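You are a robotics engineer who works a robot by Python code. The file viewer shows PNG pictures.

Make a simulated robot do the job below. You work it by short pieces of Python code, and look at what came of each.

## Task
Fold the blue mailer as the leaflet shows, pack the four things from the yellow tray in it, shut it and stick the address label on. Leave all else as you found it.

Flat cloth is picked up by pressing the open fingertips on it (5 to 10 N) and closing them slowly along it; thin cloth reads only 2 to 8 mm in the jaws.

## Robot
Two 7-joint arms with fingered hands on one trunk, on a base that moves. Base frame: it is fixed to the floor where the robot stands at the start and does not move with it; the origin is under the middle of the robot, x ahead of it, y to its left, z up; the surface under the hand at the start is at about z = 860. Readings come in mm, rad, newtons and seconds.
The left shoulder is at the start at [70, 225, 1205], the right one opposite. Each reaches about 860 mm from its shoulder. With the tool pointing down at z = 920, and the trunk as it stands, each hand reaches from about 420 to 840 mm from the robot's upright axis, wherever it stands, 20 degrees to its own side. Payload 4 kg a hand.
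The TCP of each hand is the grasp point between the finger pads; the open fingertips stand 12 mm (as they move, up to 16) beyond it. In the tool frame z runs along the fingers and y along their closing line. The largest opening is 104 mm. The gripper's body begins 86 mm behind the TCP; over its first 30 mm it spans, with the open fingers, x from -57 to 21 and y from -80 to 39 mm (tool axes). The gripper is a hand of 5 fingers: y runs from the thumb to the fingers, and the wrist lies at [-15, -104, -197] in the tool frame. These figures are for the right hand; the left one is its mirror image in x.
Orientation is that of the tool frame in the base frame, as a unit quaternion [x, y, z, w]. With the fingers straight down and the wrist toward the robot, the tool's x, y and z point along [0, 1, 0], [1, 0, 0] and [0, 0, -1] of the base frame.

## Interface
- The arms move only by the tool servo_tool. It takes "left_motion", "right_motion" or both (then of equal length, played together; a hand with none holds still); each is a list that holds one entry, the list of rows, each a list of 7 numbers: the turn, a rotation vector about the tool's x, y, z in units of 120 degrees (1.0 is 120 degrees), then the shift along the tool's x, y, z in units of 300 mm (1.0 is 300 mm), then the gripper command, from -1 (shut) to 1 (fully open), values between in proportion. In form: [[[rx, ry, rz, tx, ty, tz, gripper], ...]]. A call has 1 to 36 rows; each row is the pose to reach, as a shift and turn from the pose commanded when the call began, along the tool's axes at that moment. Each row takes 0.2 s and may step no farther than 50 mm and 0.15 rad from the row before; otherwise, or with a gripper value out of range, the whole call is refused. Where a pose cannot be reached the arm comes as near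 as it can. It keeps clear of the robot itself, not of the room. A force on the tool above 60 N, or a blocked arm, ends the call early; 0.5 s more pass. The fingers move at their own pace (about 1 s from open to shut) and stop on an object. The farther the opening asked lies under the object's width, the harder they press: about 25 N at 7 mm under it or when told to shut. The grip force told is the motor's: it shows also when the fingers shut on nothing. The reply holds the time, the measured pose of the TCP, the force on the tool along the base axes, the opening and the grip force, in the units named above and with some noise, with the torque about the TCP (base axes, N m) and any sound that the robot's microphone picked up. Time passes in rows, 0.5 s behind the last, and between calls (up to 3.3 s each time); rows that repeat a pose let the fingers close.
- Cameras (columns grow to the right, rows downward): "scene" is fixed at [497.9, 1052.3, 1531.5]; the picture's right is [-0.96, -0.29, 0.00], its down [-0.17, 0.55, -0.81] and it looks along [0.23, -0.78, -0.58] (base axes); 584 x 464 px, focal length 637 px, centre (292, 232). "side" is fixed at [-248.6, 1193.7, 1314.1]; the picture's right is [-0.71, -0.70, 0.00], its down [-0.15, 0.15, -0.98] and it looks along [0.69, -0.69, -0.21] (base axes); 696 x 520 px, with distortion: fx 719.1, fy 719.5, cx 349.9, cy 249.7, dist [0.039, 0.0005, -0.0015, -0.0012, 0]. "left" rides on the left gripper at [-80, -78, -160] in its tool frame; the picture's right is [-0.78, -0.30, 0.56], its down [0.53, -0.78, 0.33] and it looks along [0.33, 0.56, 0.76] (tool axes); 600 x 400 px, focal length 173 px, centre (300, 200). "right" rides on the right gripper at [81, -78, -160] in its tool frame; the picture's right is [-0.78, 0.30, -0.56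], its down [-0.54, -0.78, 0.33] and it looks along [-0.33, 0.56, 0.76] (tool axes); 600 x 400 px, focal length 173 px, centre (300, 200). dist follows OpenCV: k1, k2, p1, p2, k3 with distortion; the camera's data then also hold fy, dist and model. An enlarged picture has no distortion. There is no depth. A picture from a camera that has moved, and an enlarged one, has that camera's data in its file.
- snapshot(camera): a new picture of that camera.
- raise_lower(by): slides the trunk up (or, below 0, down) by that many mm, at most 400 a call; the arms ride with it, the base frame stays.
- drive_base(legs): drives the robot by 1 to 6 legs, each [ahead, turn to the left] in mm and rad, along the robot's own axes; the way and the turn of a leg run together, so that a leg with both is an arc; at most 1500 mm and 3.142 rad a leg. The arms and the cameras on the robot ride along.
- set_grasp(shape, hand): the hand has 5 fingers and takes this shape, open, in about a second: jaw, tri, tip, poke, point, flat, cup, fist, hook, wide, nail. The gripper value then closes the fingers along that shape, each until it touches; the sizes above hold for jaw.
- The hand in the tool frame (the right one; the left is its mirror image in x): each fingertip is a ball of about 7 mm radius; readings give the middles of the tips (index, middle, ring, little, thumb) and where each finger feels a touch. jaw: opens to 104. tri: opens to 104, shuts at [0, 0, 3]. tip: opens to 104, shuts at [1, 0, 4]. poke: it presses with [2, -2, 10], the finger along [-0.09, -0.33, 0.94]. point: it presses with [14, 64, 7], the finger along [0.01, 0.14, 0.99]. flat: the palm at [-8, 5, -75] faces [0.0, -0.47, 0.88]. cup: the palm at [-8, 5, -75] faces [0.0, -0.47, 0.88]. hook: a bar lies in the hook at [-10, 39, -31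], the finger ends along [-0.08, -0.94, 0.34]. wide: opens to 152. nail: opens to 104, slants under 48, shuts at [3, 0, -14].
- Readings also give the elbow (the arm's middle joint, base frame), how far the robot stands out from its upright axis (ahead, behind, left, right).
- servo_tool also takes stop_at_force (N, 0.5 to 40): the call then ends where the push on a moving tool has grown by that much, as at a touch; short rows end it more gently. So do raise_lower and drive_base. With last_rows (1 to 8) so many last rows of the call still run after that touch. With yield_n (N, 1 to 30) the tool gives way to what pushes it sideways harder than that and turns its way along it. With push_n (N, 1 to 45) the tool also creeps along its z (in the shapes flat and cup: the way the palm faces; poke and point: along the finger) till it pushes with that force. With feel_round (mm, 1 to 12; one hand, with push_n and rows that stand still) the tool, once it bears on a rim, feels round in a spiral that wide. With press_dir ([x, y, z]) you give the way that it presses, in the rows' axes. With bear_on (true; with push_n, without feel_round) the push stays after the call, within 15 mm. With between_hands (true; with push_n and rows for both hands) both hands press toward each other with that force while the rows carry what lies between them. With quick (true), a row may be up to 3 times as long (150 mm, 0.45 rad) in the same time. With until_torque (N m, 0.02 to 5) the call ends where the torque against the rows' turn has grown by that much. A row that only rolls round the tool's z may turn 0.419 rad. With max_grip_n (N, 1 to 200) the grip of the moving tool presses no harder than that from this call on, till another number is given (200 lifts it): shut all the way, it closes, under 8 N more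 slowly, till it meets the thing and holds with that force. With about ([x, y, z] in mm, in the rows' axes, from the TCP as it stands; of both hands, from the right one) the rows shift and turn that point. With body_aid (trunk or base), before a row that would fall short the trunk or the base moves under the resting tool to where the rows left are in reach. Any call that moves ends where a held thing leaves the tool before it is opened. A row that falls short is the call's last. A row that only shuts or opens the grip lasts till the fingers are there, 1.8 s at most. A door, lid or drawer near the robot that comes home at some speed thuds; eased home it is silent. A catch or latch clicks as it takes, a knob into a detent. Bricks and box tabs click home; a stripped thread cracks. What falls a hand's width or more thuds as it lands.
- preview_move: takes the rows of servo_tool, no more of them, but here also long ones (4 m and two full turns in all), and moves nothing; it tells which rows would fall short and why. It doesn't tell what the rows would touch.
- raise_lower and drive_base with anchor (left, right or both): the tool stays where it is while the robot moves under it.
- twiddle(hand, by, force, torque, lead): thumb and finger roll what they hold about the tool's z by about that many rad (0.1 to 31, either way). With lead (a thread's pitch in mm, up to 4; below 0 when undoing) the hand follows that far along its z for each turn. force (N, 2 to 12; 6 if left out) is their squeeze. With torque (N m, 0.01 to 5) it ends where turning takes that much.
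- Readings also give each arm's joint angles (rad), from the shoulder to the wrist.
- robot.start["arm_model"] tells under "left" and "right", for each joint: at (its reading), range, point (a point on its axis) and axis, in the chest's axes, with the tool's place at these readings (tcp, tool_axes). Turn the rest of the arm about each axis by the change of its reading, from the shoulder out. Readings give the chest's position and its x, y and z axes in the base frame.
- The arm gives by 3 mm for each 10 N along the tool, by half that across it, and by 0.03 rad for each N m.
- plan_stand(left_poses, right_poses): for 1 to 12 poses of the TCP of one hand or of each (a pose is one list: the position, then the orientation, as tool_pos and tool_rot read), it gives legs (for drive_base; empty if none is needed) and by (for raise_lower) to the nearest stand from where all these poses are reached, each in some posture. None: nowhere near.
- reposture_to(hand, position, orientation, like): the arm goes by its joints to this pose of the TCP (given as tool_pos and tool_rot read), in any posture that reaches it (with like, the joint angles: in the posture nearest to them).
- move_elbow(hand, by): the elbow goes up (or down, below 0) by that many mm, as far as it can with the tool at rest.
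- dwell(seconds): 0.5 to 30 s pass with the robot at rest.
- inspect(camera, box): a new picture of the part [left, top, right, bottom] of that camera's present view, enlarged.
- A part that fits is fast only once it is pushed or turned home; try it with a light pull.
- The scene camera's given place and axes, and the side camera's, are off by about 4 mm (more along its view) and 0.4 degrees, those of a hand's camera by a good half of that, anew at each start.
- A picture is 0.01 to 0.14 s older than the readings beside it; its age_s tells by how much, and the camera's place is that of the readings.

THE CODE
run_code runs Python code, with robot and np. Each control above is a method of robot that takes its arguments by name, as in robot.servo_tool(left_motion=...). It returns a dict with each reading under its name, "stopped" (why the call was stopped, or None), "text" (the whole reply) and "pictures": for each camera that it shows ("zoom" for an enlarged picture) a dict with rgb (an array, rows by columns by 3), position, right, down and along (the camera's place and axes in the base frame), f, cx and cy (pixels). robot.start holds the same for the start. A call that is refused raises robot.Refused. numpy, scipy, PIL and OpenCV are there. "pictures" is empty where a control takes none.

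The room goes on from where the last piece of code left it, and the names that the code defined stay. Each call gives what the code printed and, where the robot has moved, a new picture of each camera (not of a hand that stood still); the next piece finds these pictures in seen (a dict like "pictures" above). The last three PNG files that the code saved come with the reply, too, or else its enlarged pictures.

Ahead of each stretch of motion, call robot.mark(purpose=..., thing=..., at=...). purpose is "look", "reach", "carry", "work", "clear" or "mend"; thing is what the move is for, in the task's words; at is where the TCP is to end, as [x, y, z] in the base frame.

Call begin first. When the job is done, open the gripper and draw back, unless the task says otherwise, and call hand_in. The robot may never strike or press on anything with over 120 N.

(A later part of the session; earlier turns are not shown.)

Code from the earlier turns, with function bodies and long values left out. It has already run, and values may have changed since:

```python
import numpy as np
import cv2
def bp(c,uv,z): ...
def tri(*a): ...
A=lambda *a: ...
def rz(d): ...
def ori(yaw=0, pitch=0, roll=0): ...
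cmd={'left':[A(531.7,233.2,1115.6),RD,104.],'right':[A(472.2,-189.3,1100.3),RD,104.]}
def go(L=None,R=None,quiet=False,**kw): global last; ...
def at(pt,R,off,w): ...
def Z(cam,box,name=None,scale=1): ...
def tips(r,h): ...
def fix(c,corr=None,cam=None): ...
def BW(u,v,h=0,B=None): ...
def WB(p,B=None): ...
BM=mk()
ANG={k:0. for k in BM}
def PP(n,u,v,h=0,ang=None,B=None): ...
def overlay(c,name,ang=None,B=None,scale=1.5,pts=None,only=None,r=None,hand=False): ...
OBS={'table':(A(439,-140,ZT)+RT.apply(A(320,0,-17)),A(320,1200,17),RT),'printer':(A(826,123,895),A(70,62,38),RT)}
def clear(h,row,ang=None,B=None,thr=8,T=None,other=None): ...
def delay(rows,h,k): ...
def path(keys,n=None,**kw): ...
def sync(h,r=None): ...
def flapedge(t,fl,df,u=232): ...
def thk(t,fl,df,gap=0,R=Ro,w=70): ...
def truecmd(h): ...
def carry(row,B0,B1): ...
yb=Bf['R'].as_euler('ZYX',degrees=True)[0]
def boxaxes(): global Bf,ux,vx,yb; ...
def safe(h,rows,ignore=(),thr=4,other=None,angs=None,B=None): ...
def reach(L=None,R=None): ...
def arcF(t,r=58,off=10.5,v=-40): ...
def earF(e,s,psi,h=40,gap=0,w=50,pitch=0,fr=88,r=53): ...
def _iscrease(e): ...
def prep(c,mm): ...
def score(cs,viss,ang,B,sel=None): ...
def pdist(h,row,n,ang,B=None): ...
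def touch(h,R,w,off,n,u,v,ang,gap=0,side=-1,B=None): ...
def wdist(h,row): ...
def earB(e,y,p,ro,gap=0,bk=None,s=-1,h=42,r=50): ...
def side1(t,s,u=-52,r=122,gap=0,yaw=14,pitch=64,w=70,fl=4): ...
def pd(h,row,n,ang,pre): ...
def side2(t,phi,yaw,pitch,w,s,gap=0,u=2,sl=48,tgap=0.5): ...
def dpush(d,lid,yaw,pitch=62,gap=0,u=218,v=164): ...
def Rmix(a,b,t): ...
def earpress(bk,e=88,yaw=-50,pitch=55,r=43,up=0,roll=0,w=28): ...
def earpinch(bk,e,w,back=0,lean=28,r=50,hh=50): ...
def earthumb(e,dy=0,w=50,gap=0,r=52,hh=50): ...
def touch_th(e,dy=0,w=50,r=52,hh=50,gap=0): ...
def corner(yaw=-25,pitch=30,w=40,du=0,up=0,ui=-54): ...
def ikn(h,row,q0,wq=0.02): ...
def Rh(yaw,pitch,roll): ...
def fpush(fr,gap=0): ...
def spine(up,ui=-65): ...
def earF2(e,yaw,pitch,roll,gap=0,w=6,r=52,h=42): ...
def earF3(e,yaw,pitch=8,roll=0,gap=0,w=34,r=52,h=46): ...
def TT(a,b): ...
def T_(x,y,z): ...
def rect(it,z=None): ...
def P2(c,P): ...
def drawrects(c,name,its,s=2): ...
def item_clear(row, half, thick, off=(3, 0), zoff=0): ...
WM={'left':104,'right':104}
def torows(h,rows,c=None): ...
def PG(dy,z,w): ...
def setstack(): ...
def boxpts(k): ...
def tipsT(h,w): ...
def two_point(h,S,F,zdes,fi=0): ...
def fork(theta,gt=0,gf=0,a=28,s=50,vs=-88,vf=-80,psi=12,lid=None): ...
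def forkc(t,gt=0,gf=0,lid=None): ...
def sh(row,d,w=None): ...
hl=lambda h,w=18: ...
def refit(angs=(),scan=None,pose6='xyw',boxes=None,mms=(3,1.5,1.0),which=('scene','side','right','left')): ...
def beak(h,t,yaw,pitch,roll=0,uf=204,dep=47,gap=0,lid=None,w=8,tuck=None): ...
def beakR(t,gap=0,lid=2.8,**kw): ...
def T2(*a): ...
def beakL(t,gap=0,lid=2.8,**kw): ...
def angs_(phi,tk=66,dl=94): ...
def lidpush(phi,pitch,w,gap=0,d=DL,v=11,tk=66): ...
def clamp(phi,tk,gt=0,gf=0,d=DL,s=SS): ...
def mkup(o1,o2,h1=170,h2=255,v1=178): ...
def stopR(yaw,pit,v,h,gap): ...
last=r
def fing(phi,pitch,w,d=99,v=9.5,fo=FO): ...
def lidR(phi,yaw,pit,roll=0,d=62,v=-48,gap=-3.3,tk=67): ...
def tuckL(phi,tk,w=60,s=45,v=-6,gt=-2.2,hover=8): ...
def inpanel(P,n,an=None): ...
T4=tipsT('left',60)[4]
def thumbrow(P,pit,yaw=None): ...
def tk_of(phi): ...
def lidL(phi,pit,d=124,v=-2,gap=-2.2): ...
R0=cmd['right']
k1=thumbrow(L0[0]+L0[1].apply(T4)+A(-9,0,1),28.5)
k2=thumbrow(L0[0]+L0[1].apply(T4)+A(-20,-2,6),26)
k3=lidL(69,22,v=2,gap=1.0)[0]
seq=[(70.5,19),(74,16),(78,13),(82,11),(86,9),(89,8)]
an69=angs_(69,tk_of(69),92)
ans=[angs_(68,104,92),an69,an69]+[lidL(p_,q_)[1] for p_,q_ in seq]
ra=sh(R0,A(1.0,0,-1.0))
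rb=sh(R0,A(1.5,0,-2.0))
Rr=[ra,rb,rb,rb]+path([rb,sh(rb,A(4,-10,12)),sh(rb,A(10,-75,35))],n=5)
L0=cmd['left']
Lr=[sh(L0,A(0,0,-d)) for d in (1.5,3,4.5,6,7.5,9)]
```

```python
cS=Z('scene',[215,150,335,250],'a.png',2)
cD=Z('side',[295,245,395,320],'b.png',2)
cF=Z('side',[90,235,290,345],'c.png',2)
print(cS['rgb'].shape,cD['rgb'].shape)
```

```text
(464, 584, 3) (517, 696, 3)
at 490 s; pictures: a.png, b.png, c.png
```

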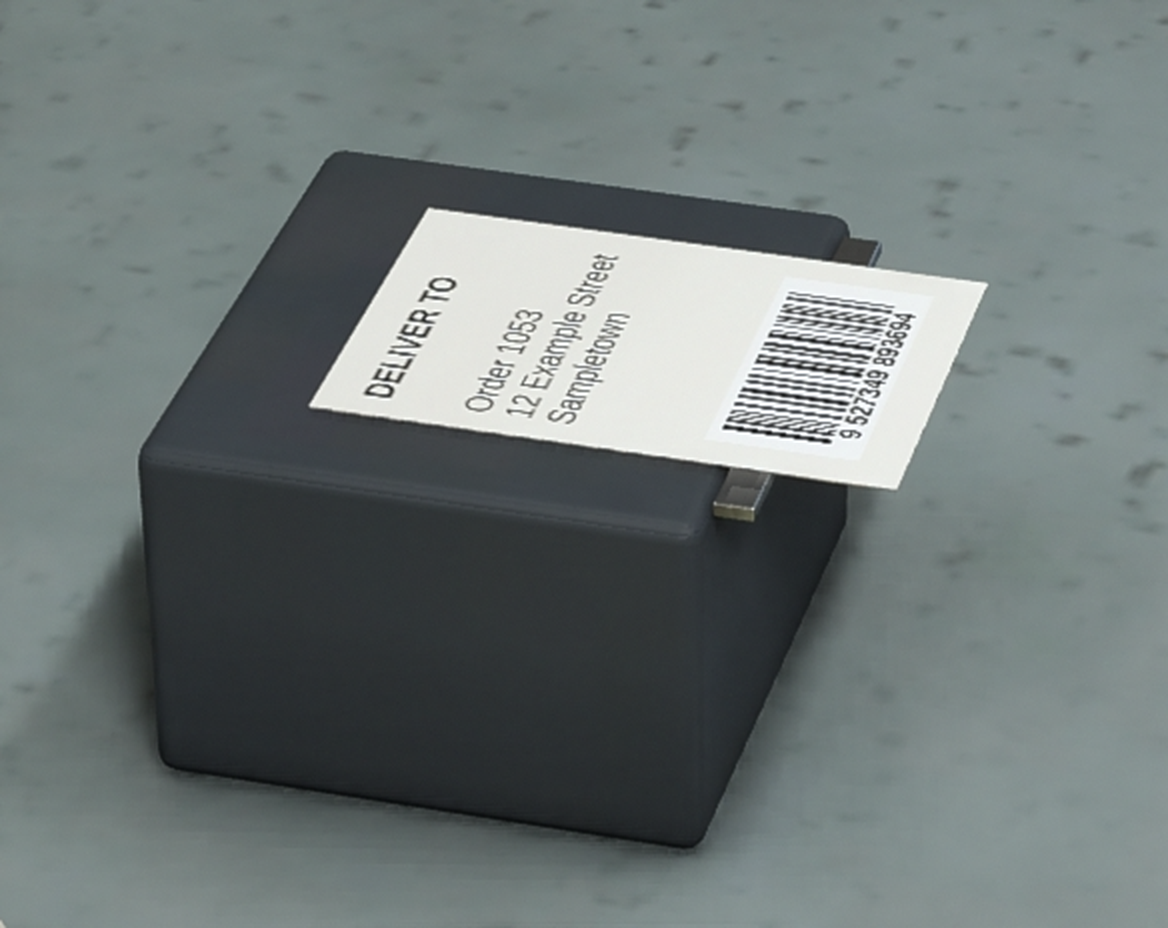

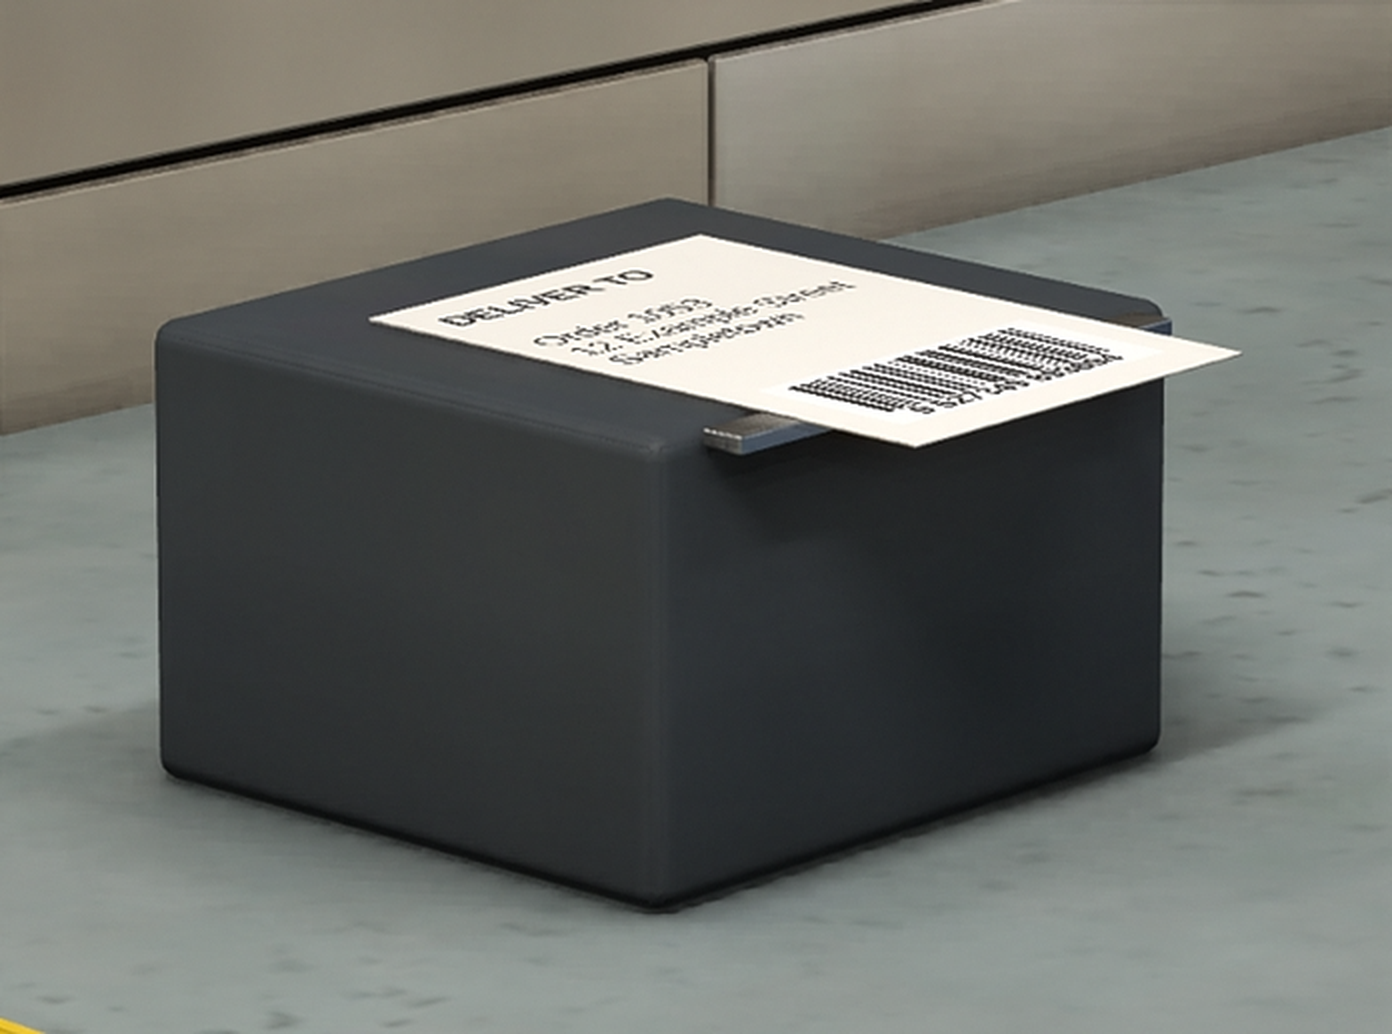

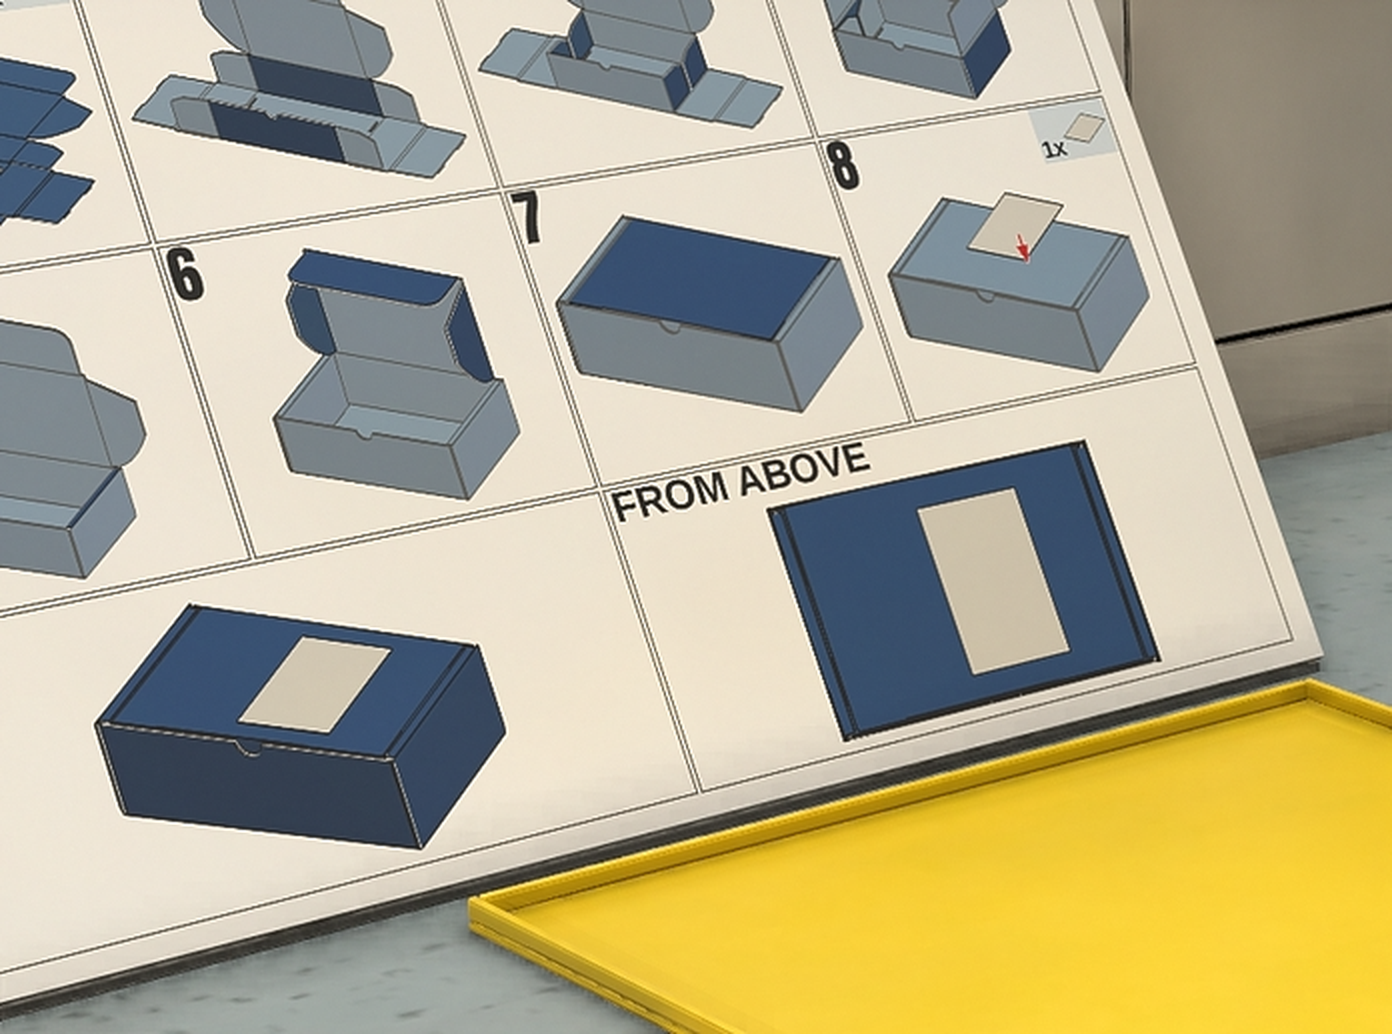

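```python
fS,fD=fix(cS),fix(cD)
uS=np.array([(429,208),(989,283),(897,490),(309,407)])/2; uD=np.array([(700,235),(1243,353),(917,447),(369,319)])/2
LC=[]
for a_,b_ in zip(uS,uD):
    p_,e_=tri((fS,a_),(fD,b_)); LC.append(p_); print(p_.round(1),e_, bp(fS,a_,935).round(1), bp(fD,b_,935).round(1))
LC=np.array(LC); print('sides',[np.linalg.norm(LC[i]-LC[(i+1)%4]).round(1) for i in range(4)], 'yaw',np.degrees(np.arctan2(*(LC[0]-LC[1]+LC[3]-LC[2])[[1,0]])))
for a_,b_,n_ in [((754,511),(742,437),'bar front left top'),((714,508),(703,432),'bar back left top'),((882,240),(1171,321),'bar front right')]:
    print(n_,tri((fS,np.array(a_)/2),(fD,np.array(b_)/2)))
c=Z('side',[195,272,265,325],'c.png',2)
print(BM['base'][3],[ (n,BM[n][3]) for n in ('outL','spL','front','back')])
```

```text
[859.7  90.  936.8] [0.4, 0.4] [860.8  86.3 935. ] [864.2  85.9 935. ]
[746.1  84.9 936.3] [0.3, 0.3] [746.7  82.1 935. ] [749.1  81.9 935. ]
[743.2 160.5 935.9] [0.3, 0.3] [743.6 158.6 935. ] [745.1 158.9 935. ]
[856.6 166.2 936.7] [0.4, 0.4] [857.7 163.  935. ] [861.  162.5 935. ]
sides [np.float64(113.7), np.float64(75.7), np.float64(113.5), np.float64(76.3)] yaw 2.7216787857961457
bar front left top (array([766.56, 174.19, 935.57]), [0.2, 0.2])
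bar back left top (array([774.08, 174.85, 935.15]), [0.3, 0.3])
bar front right (array([771.  ,  73.89, 935.31]), [0.6, 0.6])
[(-77, -119.5), (77, -119.5), (77, 119.5), (-77, 119.5)] [('outL', [(-78, 119.5), (-78, 198.5), (78, 198.5), (78, 119.5)]), ('spL', [(-74, 198.5), (-74, 205.5), (74, 205.5), (74, 198.5)]), ('front', [(-77, -119), (-153, -119), (-153, -10), (-143, 0), (-153, 10), (-153, 119), (-77, 119)]), ('back', [(77, -119), (154, -119), (154, 119), (77, 119)])]
at 490 s; pictures: c.png
```

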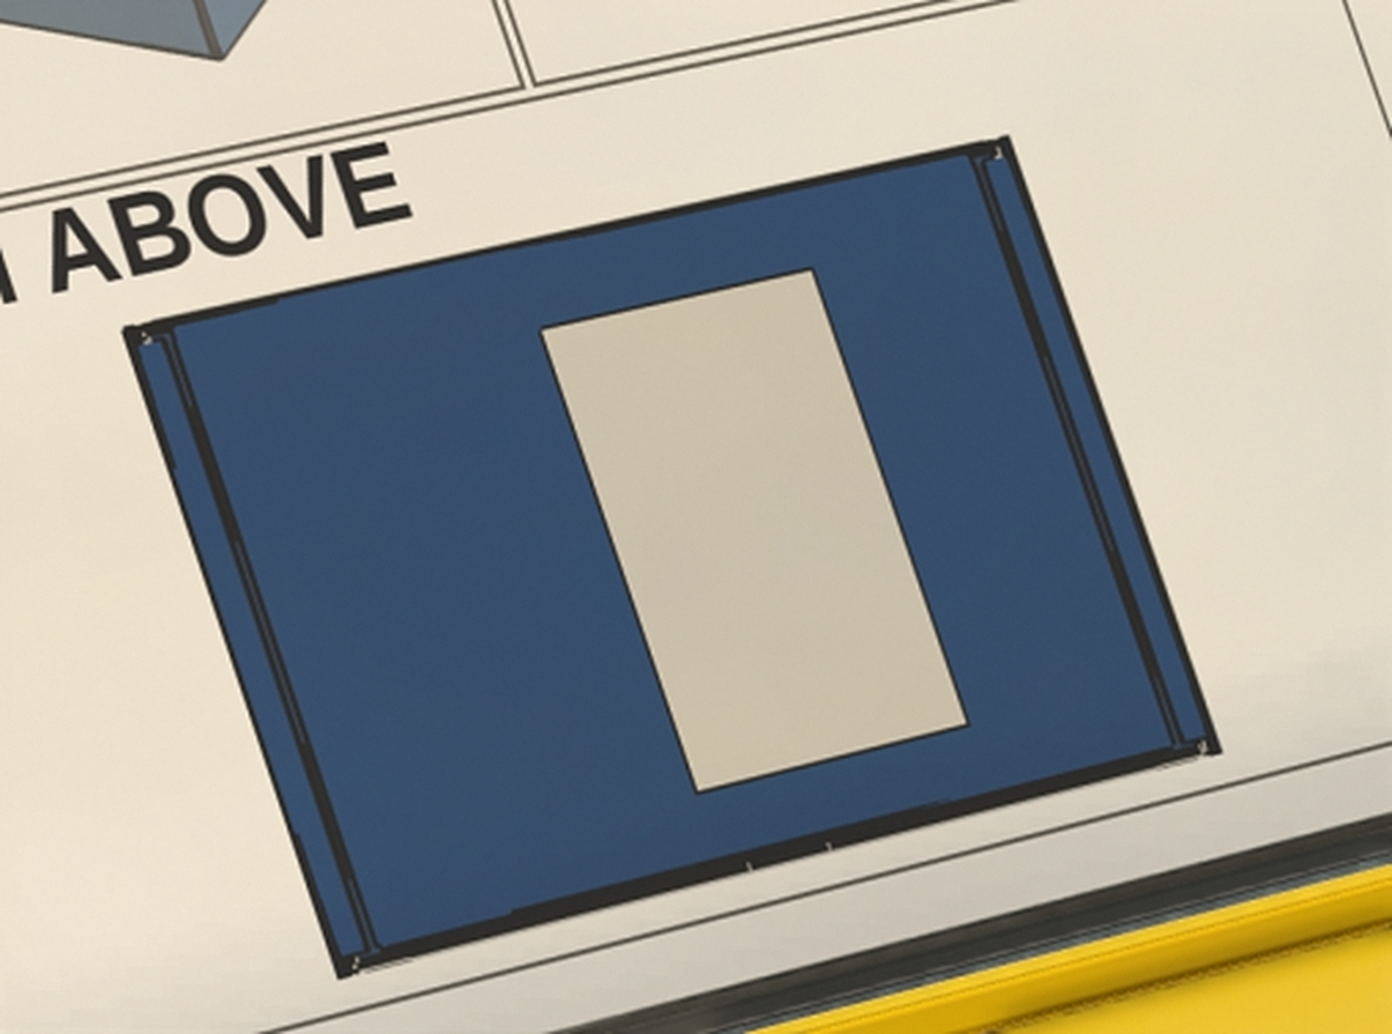

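```python
src=np.float32([(123,328),(1008,135),(1222,752),(339,978)])
for hw,hd in [(122.5,80),(121,79)]:
    dst=np.float32([(hd,hw),(hd,-hw),(-hd,-hw),(-hd,hw)])
    H=cv2.getPerspectiveTransform(src,dst)
    q=cv2.perspectiveTransform(np.float32([[(541,330),(813,268),(969,725),(697,793),(750,868),(829,848)]]),H)[0]
    print(q.round(1),q[:4].mean(0).round(1))
print(OBS)
for w in (0,8,20,40): 
    WM['left']=104; print(w,tipsT('left',w).round(1).tolist())
WM['left']=152
print(robot.start['arm_model']['left'])
```

```text
[[ 58.   17.8]
 [ 58.3 -58.2]
 [-58.6 -58. ]
 [-58.5  18. ]
 [-78.9  11. ]
 [-78.9 -10.9]] [ -0.2 -20.1]
[[ 57.3  17.6]
 [ 57.6 -57.5]
 [-57.9 -57.3]
 [-57.8  17.8]
 [-77.9  10.9]
 [-78.  -10.7]] [ -0.2 -19.8]
{'table': (array([ 758.83, -150.33,  842.5 ]), array([ 320., 1200.,   17.]), Rotation.from_matrix(array([[ 1.  ,  0.03,  0.  ],
                            [-0.03,  1.  , -0.  ],
                            [-0.  ,  0.  ,  1.  ]]))), 'printer': (array([826., 123., 895.]), array([70., 62., 38.]), Rotation.from_matrix(array([[ 1.  ,  0.03,  0.  ],
                            [-0.03,  1.  , -0.  ],
                            [-0.  ,  0.  ,  1.  ]]))), 'red': (array([558.1 , -35.88, 869.  ]), array([25. , 75. ,  6.5]), Rotation.from_matrix(array([[ 1.  , -0.02,  0.  ],
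                            [ 0.02,  1.  ,  0.  ],
                            [ 0.  ,  0.  ,  1.  ]]))), 'green': (array([560.1 , -35.84, 882.  ]), array([28. , 55. ,  6.5]), Rotation.from_matrix(array([[ 1.  , -0.02,  0.  ],
                            [ 0.02,  1.  ,  0.  ],
                            [ 0.  ,  0.  ,  1.  ]]))), 'purple': (array([559.22, -40.86, 895.  ]), array([25. , 40. ,  6.5]), Rotation.from_matrix(array([[ 1.  , -0.02,  0.  ],
                            [ 0.02,  1.  ,  0.  ],
                            [ 0.  ,  0.  ,  1.  ]]))), 'white': (array([558.26, -42.88, 908.5 ]), array([18., 55.,  7.]), Rotation.from_matrix(array([[ 1.  , -0.02,  0.  ],
                            [ 0.02,  1.  ,  0.  ],
                            [ 0.  ,  0.  ,  1.  ]])))}
0 [[-6.0, 7.0, 4.0], [11.0, 7.0, 4.0], [27.0, 8.0, 0.0], [42.0, 10.0, -12.0], [-0.0, -8.0, 3.0]]
8 [[-6.0, 10.9, 3.9], [11.0, 11.0, 4.0], [27.1, 12.0, 0.0], [42.1, 13.6, -12.5], [-0.0, -12.0, 2.9]]
20 [[-6.0, 16.8, 3.8], [11.0, 17.0, 4.0], [27.2, 18.0, 0.0], [42.2, 19.0, -13.3], [-0.0, -18.0, 2.8]]
40 [[-6.0, 26.6, 3.6], [11.0, 27.0, 4.0], [27.4, 28.0, 0.0], [42.4, 28.1, -14.7], [-0.0, -28.0, 2.6]]
{'at': [1.1753, 0.82188, -0.68818, 2.02161, 0.98768, -1.81933, 0.81943], 'range': [[-1.15192, 2.96706], [-0.40143, 2.56563], [-2.56563, 2.56563], [0.03491, 2.51327], [-2.86234, 2.86234], [-2.00713, 2.00713], [-3.00197, 3.00197]], 'point': [[69.8, 155.0, 0.1], [69.8, 225.0, 0.1], [132.0, 297.5, -25.9], [291.7, 458.1, -75.8], [347.0, 397.2, -16.8], [427.2, 247.9, 108.5], [460.3, 247.9, 64.6]], 'axis': [[0.0, -1.0, 0.0], [0.3851, 0.0, 0.9229], [-0.6283, -0.7325, 0.2622], [0.2776, -0.5259, -0.804], [-0.3804, 0.7083, -0.5946], [-0.5835, -0.6827, -0.4398], [-0.6019, 0.0, 0.7986]], 'slides': [False, False, False,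 False, False, False, False], 'tcp': [531.7, 232.9, -88.7], 'tool_axes': [[-0.0001, 1.0, 0.0], [1.0, 0.0001, 0.0001], [0.0001, 0.0, -1.0]]}
at 490 s; pictures: none, as the robot has not moved
```

```python
ANG.update(lid=90.5,tuck=89)
OBS['printer']=(A(831,126,897.5),A(57,61,38),rz(2.6)); OBS['bar']=(A(772.5,124,934.5),A(4,51,1.3),rz(2.6))
OBS['tray']=(A(695,440,866),A(155,140,7),rz(0))
LE=(LC[1]+LC[2])/2; lx=A(np.cos(np.radians(2.5)),np.sin(np.radians(2.5)),0); ly=A(-lx[1],lx[0],0)
PC=A(0,-0.5,3.5)
for yaw in (-20,-25,-30,-35):
  for pit in (56,62,68):
    row=list(at(LE+14*lx,ori(yaw,pit),PC,24))
    print(yaw,pit,row[0].round(0),clear('left',row,thr=25),round(float(np.linalg.norm(row[0]+row[1].apply([15,-104,-197])-A(182,225,1367)))))
```

```text
-20 56 [756. 124. 938.] {'lid': ('cam', 14.3), 'feL': ('cam', 18.5), 'beL': ('cam', 23.4), 'dustL': ('cam', 13.8), 'outL': ('cam', 5.6), 'spL': ('cam', 5.5), 'inL': ('cam', 12.7), 'printer': ('mid3', 9.2), 'bar': ('mid3', 8.9)} 549
-20 62 [756. 124. 938.] {'lid': ('cam', 8.7), 'feL': ('cam', 4.2), 'beL': ('cam', 10.5), 'dustL': ('cam', 5.9), 'outL': ('cam', -3.7), 'spL': ('cam', -0.8), 'inL': ('cam', 6.2), 'printer': ('mid3', 10.4), 'bar': ('mid3', 10.0)} 566
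-20 68 [756. 124. 938.] {'lid': ('cam', 12.8), 'feL': ('cam', -3.1), 'beL': ('cam', 3.6), 'dustL': ('cam', 5.9), 'outL': ('cam', -3.9), 'spL': ('cam', 6.1), 'inL': ('cam', 6.1), 'table': ('wrist', 8.8), 'printer': ('mid3', 11.6), 'bar': ('mid3', 10.9)} 584
-25 56 [756. 124. 938.] {'outL': ('cam', 19.6), 'spL': ('cam', 20.7), 'printer': ('mid3', 9.2), 'bar': ('mid3', 8.9)} 555
-25 62 [756. 125. 938.] {'feL': ('cam', 19.4), 'dustL': ('cam', 24.1), 'outL': ('cam', 14.5), 'spL': ('cam', 17.4), 'inL': ('cam', 24.5), 'printer': ('mid3', 10.4), 'bar': ('mid3', 10.0)} 572
-25 68 [756. 125. 938.] {'feL': ('cam', 15.1), 'beL': ('cam', 20.8), 'dustL': ('cam', 24.1), 'outL': ('cam', 14.3), 'spL': ('cam', 21.5), 'inL': ('cam', 24.3), 'table': ('wrist', 8.8), 'printer': ('mid3', 11.5), 'bar': ('mid3', 10.9)} 590
-30 56 [756. 125. 938.] {'printer': ('mid3', 9.2), 'bar': ('mid3', 8.9)} 562
-30 62 [756. 125. 938.] {'printer': ('mid3', 10.4), 'bar': ('mid3', 10.0)} 579
-30 68 [756. 125. 938.] {'table': ('wrist', 8.8), 'printer': ('mid3', 11.4), 'bar': ('mid3', 10.9), 'tray': ('wrist', 19.5)} 597
-35 56 [757. 125. 938.] {'printer': ('mid3', 9.2), 'bar': ('mid3', 8.9)} 571
-35 62 [756. 125. 938.] {'printer': ('mid3', 10.3), 'bar': ('mid3', 10.0)} 588
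-35 68 [756. 125. 938.] {'table': ('wrist', 8.8), 'printer': ('mid3', 11.4), 'bar': ('mid3', 10.9), 'tray': ('wrist', 8.2)} 605
at 490 s; pictures: none, as the robot has not moved
```

```python
YG,PG=-30,62
dG=A(np.cos(np.radians(YG)),np.sin(np.radians(YG)),0)
G=list(at(LE+14*lx,ori(YG,PG),PC,26)); G0=sh(G,-48*dG)
L0=[cmd['left'][0].copy(),cmd['left'][1],60]
k1=sh(L0,A(0,0,22)); 
k2=[A(500,15,1000),ori(-10,22),55]; k3=[A(610,125,990),ori(-26,48),36]
Lr=path([L0,k1,k2,k3,G0],n=15)
safe('left',Lr[1:],thr=10,other=[cmd['right']])
print(reach(L=Lr+[G]))
for x in Lr: print(x[0].round(0),round(x[2]))
# laying pose
def layrow(pit,hgt,yaw=YG-1.2):
    return list(at(BW(-57+14,-20,hgt),ori(yaw,pit),PC,0))
for pit,hgt in [(62,130),(62,120),(58,110),(54,102),(50,98),(46,95)]:
    x=layrow(pit,hgt); print(pit,hgt,x[0].round(0),clear('left',x,thr=15))
print(reach(L=Lr+[G,sh(G,A(0,0,50)),layrow(62,140),layrow(50,98)]))
```

```text
True
[478. -44. 948.] 60
[478. -44. 964.] 60
[481. -33. 981.] 59
[490.  -9. 995.] 57
[ 500.   15. 1000.] 55
[ 514.   38. 1000.] 52
[533.  63. 998.] 48
[557.  88. 996.] 44
[582. 109. 994.] 40
[608. 124. 990.] 36
[634. 134. 983.] 33
[663. 142. 969.] 30
[691. 147. 953.] 28
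[709. 149. 942.] 26
[715. 149. 938.] 26
62 130 [515. -52. 995.] {}
62 120 [515. -52. 985.] {}
58 110 [515. -52. 975.] {'lid': ('th2', 14.4)}
54 102 [515. -53. 967.] {'front': ('th2', 14.0), 'lid': ('th2', 8.2), 'tuck': ('th2', 12.1)}
50 98 [515. -53. 963.] {'front': ('th2', 11.9), 'lid': ('th3', 4.8), 'tuck': ('th2', 9.9)}
46 95 [516. -53. 960.] {'front': ('th2', 10.8), 'lid': ('th3', 2.2), 'tuck': ('th2', 8.8)}
True
at 490 s; pictures: scene, side
```

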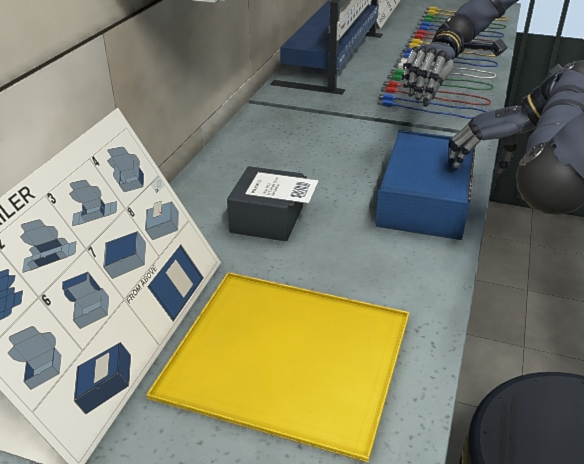

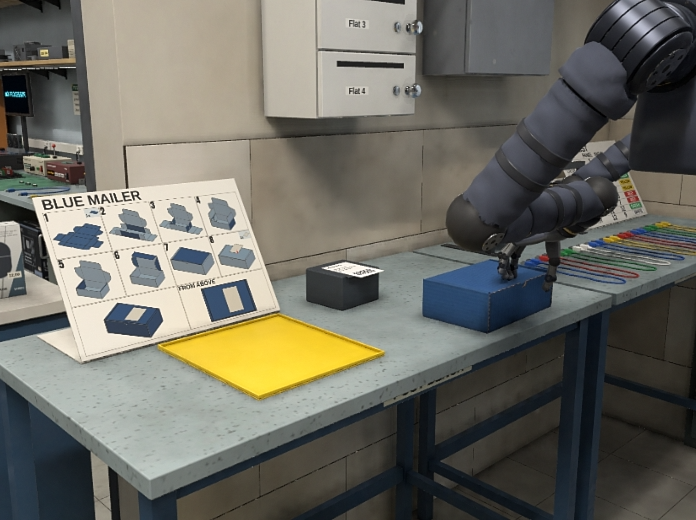

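```python
robot.mark(purpose='clear',thing='lid of the blue mailer',at=[float(x) for x in Lr[2][0]])
r=go(L=Lr[:3])
cs=refit(('lid',),scan=None,mms=(3,1.5,1.0))
Z('side',[410,240,570,345],'b.png',2); Z('right',[80,150,320,340],'c.png',2)
```

```text
t 491.3 stopped: None
  left p [478.7 -33.1 982.9] dp [-2.74  0.2   1.76] dR [ 0.2  0.2 -0.1] F [1.2, 0.1, 0.4] T [0.0, 0.0, -0.03] w 60.3 gf 0.1 q [ 0.73  0.25 -1.65  2.09 -0.12 -1.83  1.6 ]
  right p [ 595.2 -155.7 1014. ] dp [ 1.79 -0.63 -1.49] dR [ 0.2 -0.2 -0.1] F [-0.4, 0.5, 0.0] T [0.0, 0.05, -0.01] w 6.5 gf 0.0 q [ 1.1   0.99 -1.83  1.49  0.23  0.85  0.78]
   | left joints allow a turn about the tool's z of: [1.92, -0.698]
box [559.96 -32.91 862.5 ] [1.28 0.   0.  ] {'front': np.float64(92.7), 'back': np.float64(89.5), 'lid': np.float64(93.0), 'tuck': 89, 'feL': np.float64(89.4), 'beL': np.float64(92.8), 'dustL': 91, 'outL': 90, 'spL': 88, 'inL': 92, 'feR': 91, 'beR': 91, 'dustR': 89, 'outR': 90, 'spR': 86, 'inR': 94}
at 491 s; pictures: scene, left, side, b.png, c.png
```

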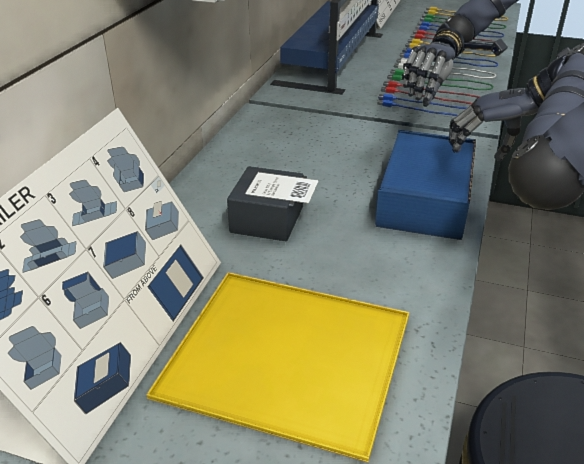

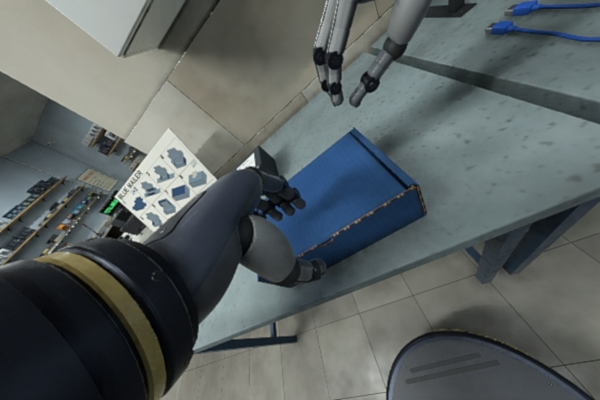

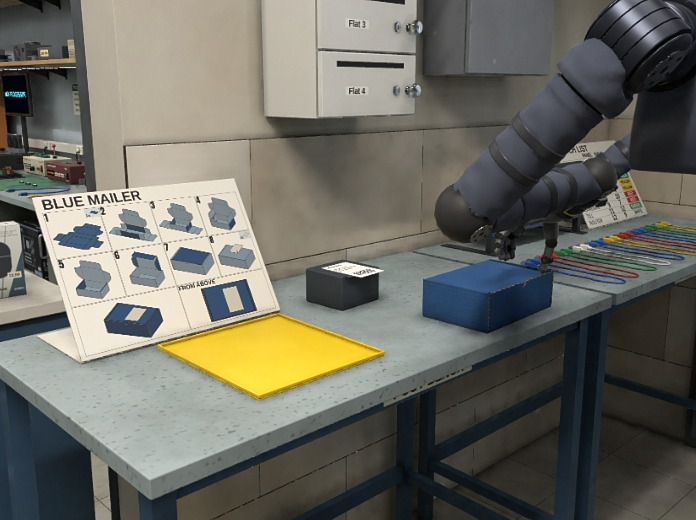

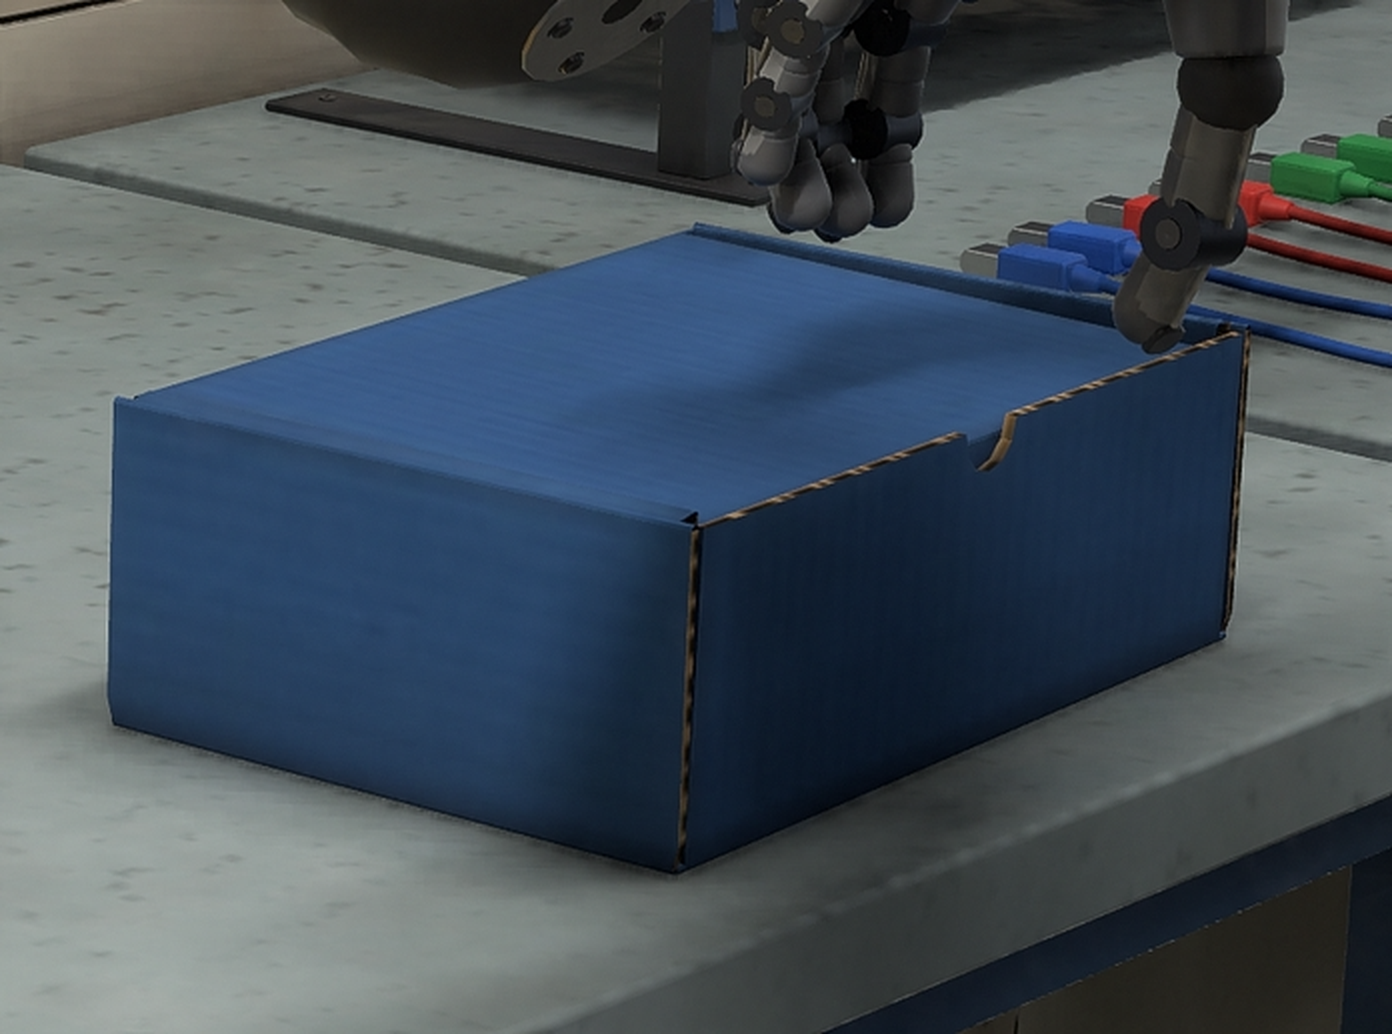

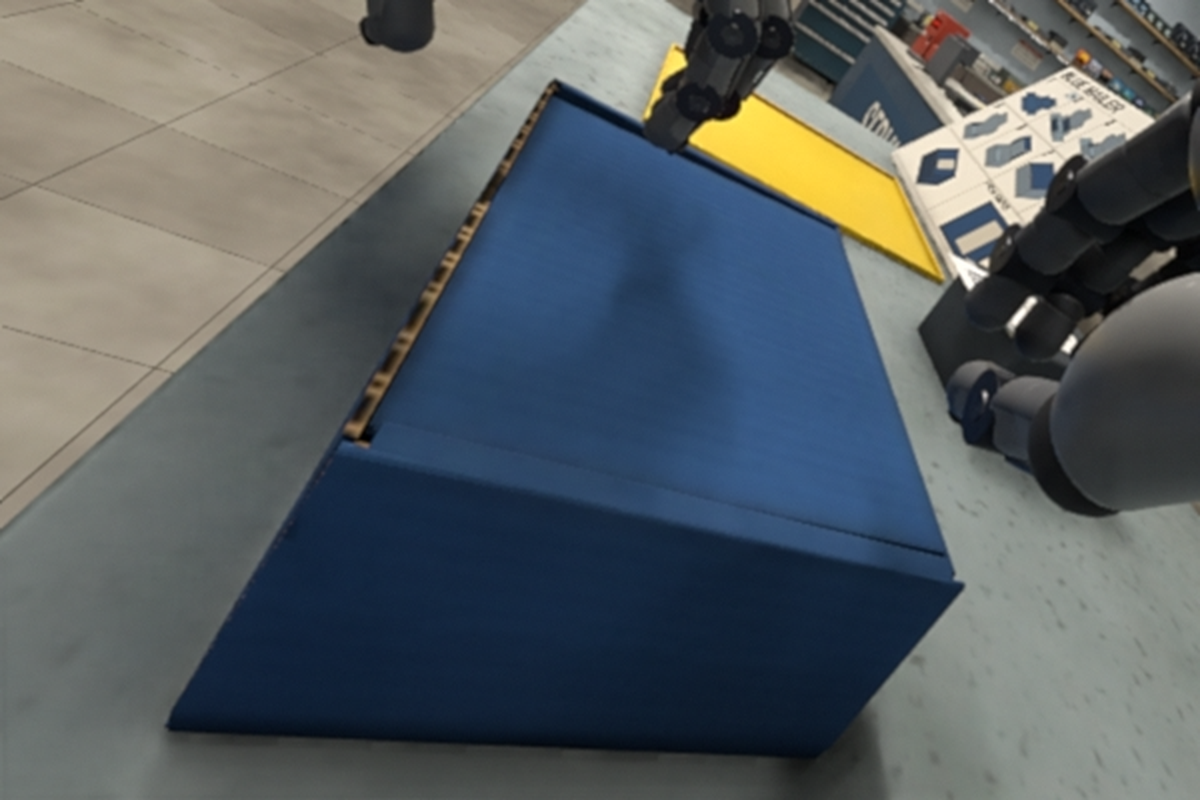

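```python
sync('left'); cmd['left'][2]=60
Lr=path([cmd['left'],k2,k3,G0],n=11)
if safe('left',Lr,thr=10,other=[cmd['right']]) and reach(L=Lr):
    robot.mark(purpose='reach',thing='address label',at=[float(x) for x in G[0]])
    r=go(L=Lr+[Lr[-1]])
    cL=Z('left',[180,90,420,270],'a.png',2); cD=Z('side',[300,230,440,335],'b.png',2); cS=Z('scene',[230,140,400,260],'c.png',2)
    print(last['left_elbow'], tips(last,'left').round(1))
```

```text
t 493.9 stopped: None
  left p [715.  147.2 936.5] dp [ 0.36 -1.54 -1.7 ] dR [-0.3 -0.3  0. ] F [0.6, -0.3, -0.9] T [0.04, 0.0, -0.01] w 26.0 gf 0.2 q [ 0.86  0.62 -1.92  1.16 -1.61 -1.09  2.92]
  right p [ 595.2 -155.6 1014.3] dp [ 1.79 -0.53 -1.19] dR [ 0.2 -0.2 -0.1] F [0.5, -0.4, 0.0] T [0.02, 0.0, 0.03] w 6.5 gf 0.1 q [ 1.1   0.99 -1.83  1.49  0.23  0.85  0.78]
   | left joints allow a turn about the tool's z of: [2.443, -4.189]
[391.6, 403.7, 1181.3] [[722.9 135.7 952.8]
 [731.6 150.6 954. ]
 [737.  166.  954.9]
 [736.9 185.2 962.7]
 [709.5 150.2 917.1]]
at 494 s; pictures: scene, left, side, a.png, b.png, c.png
```

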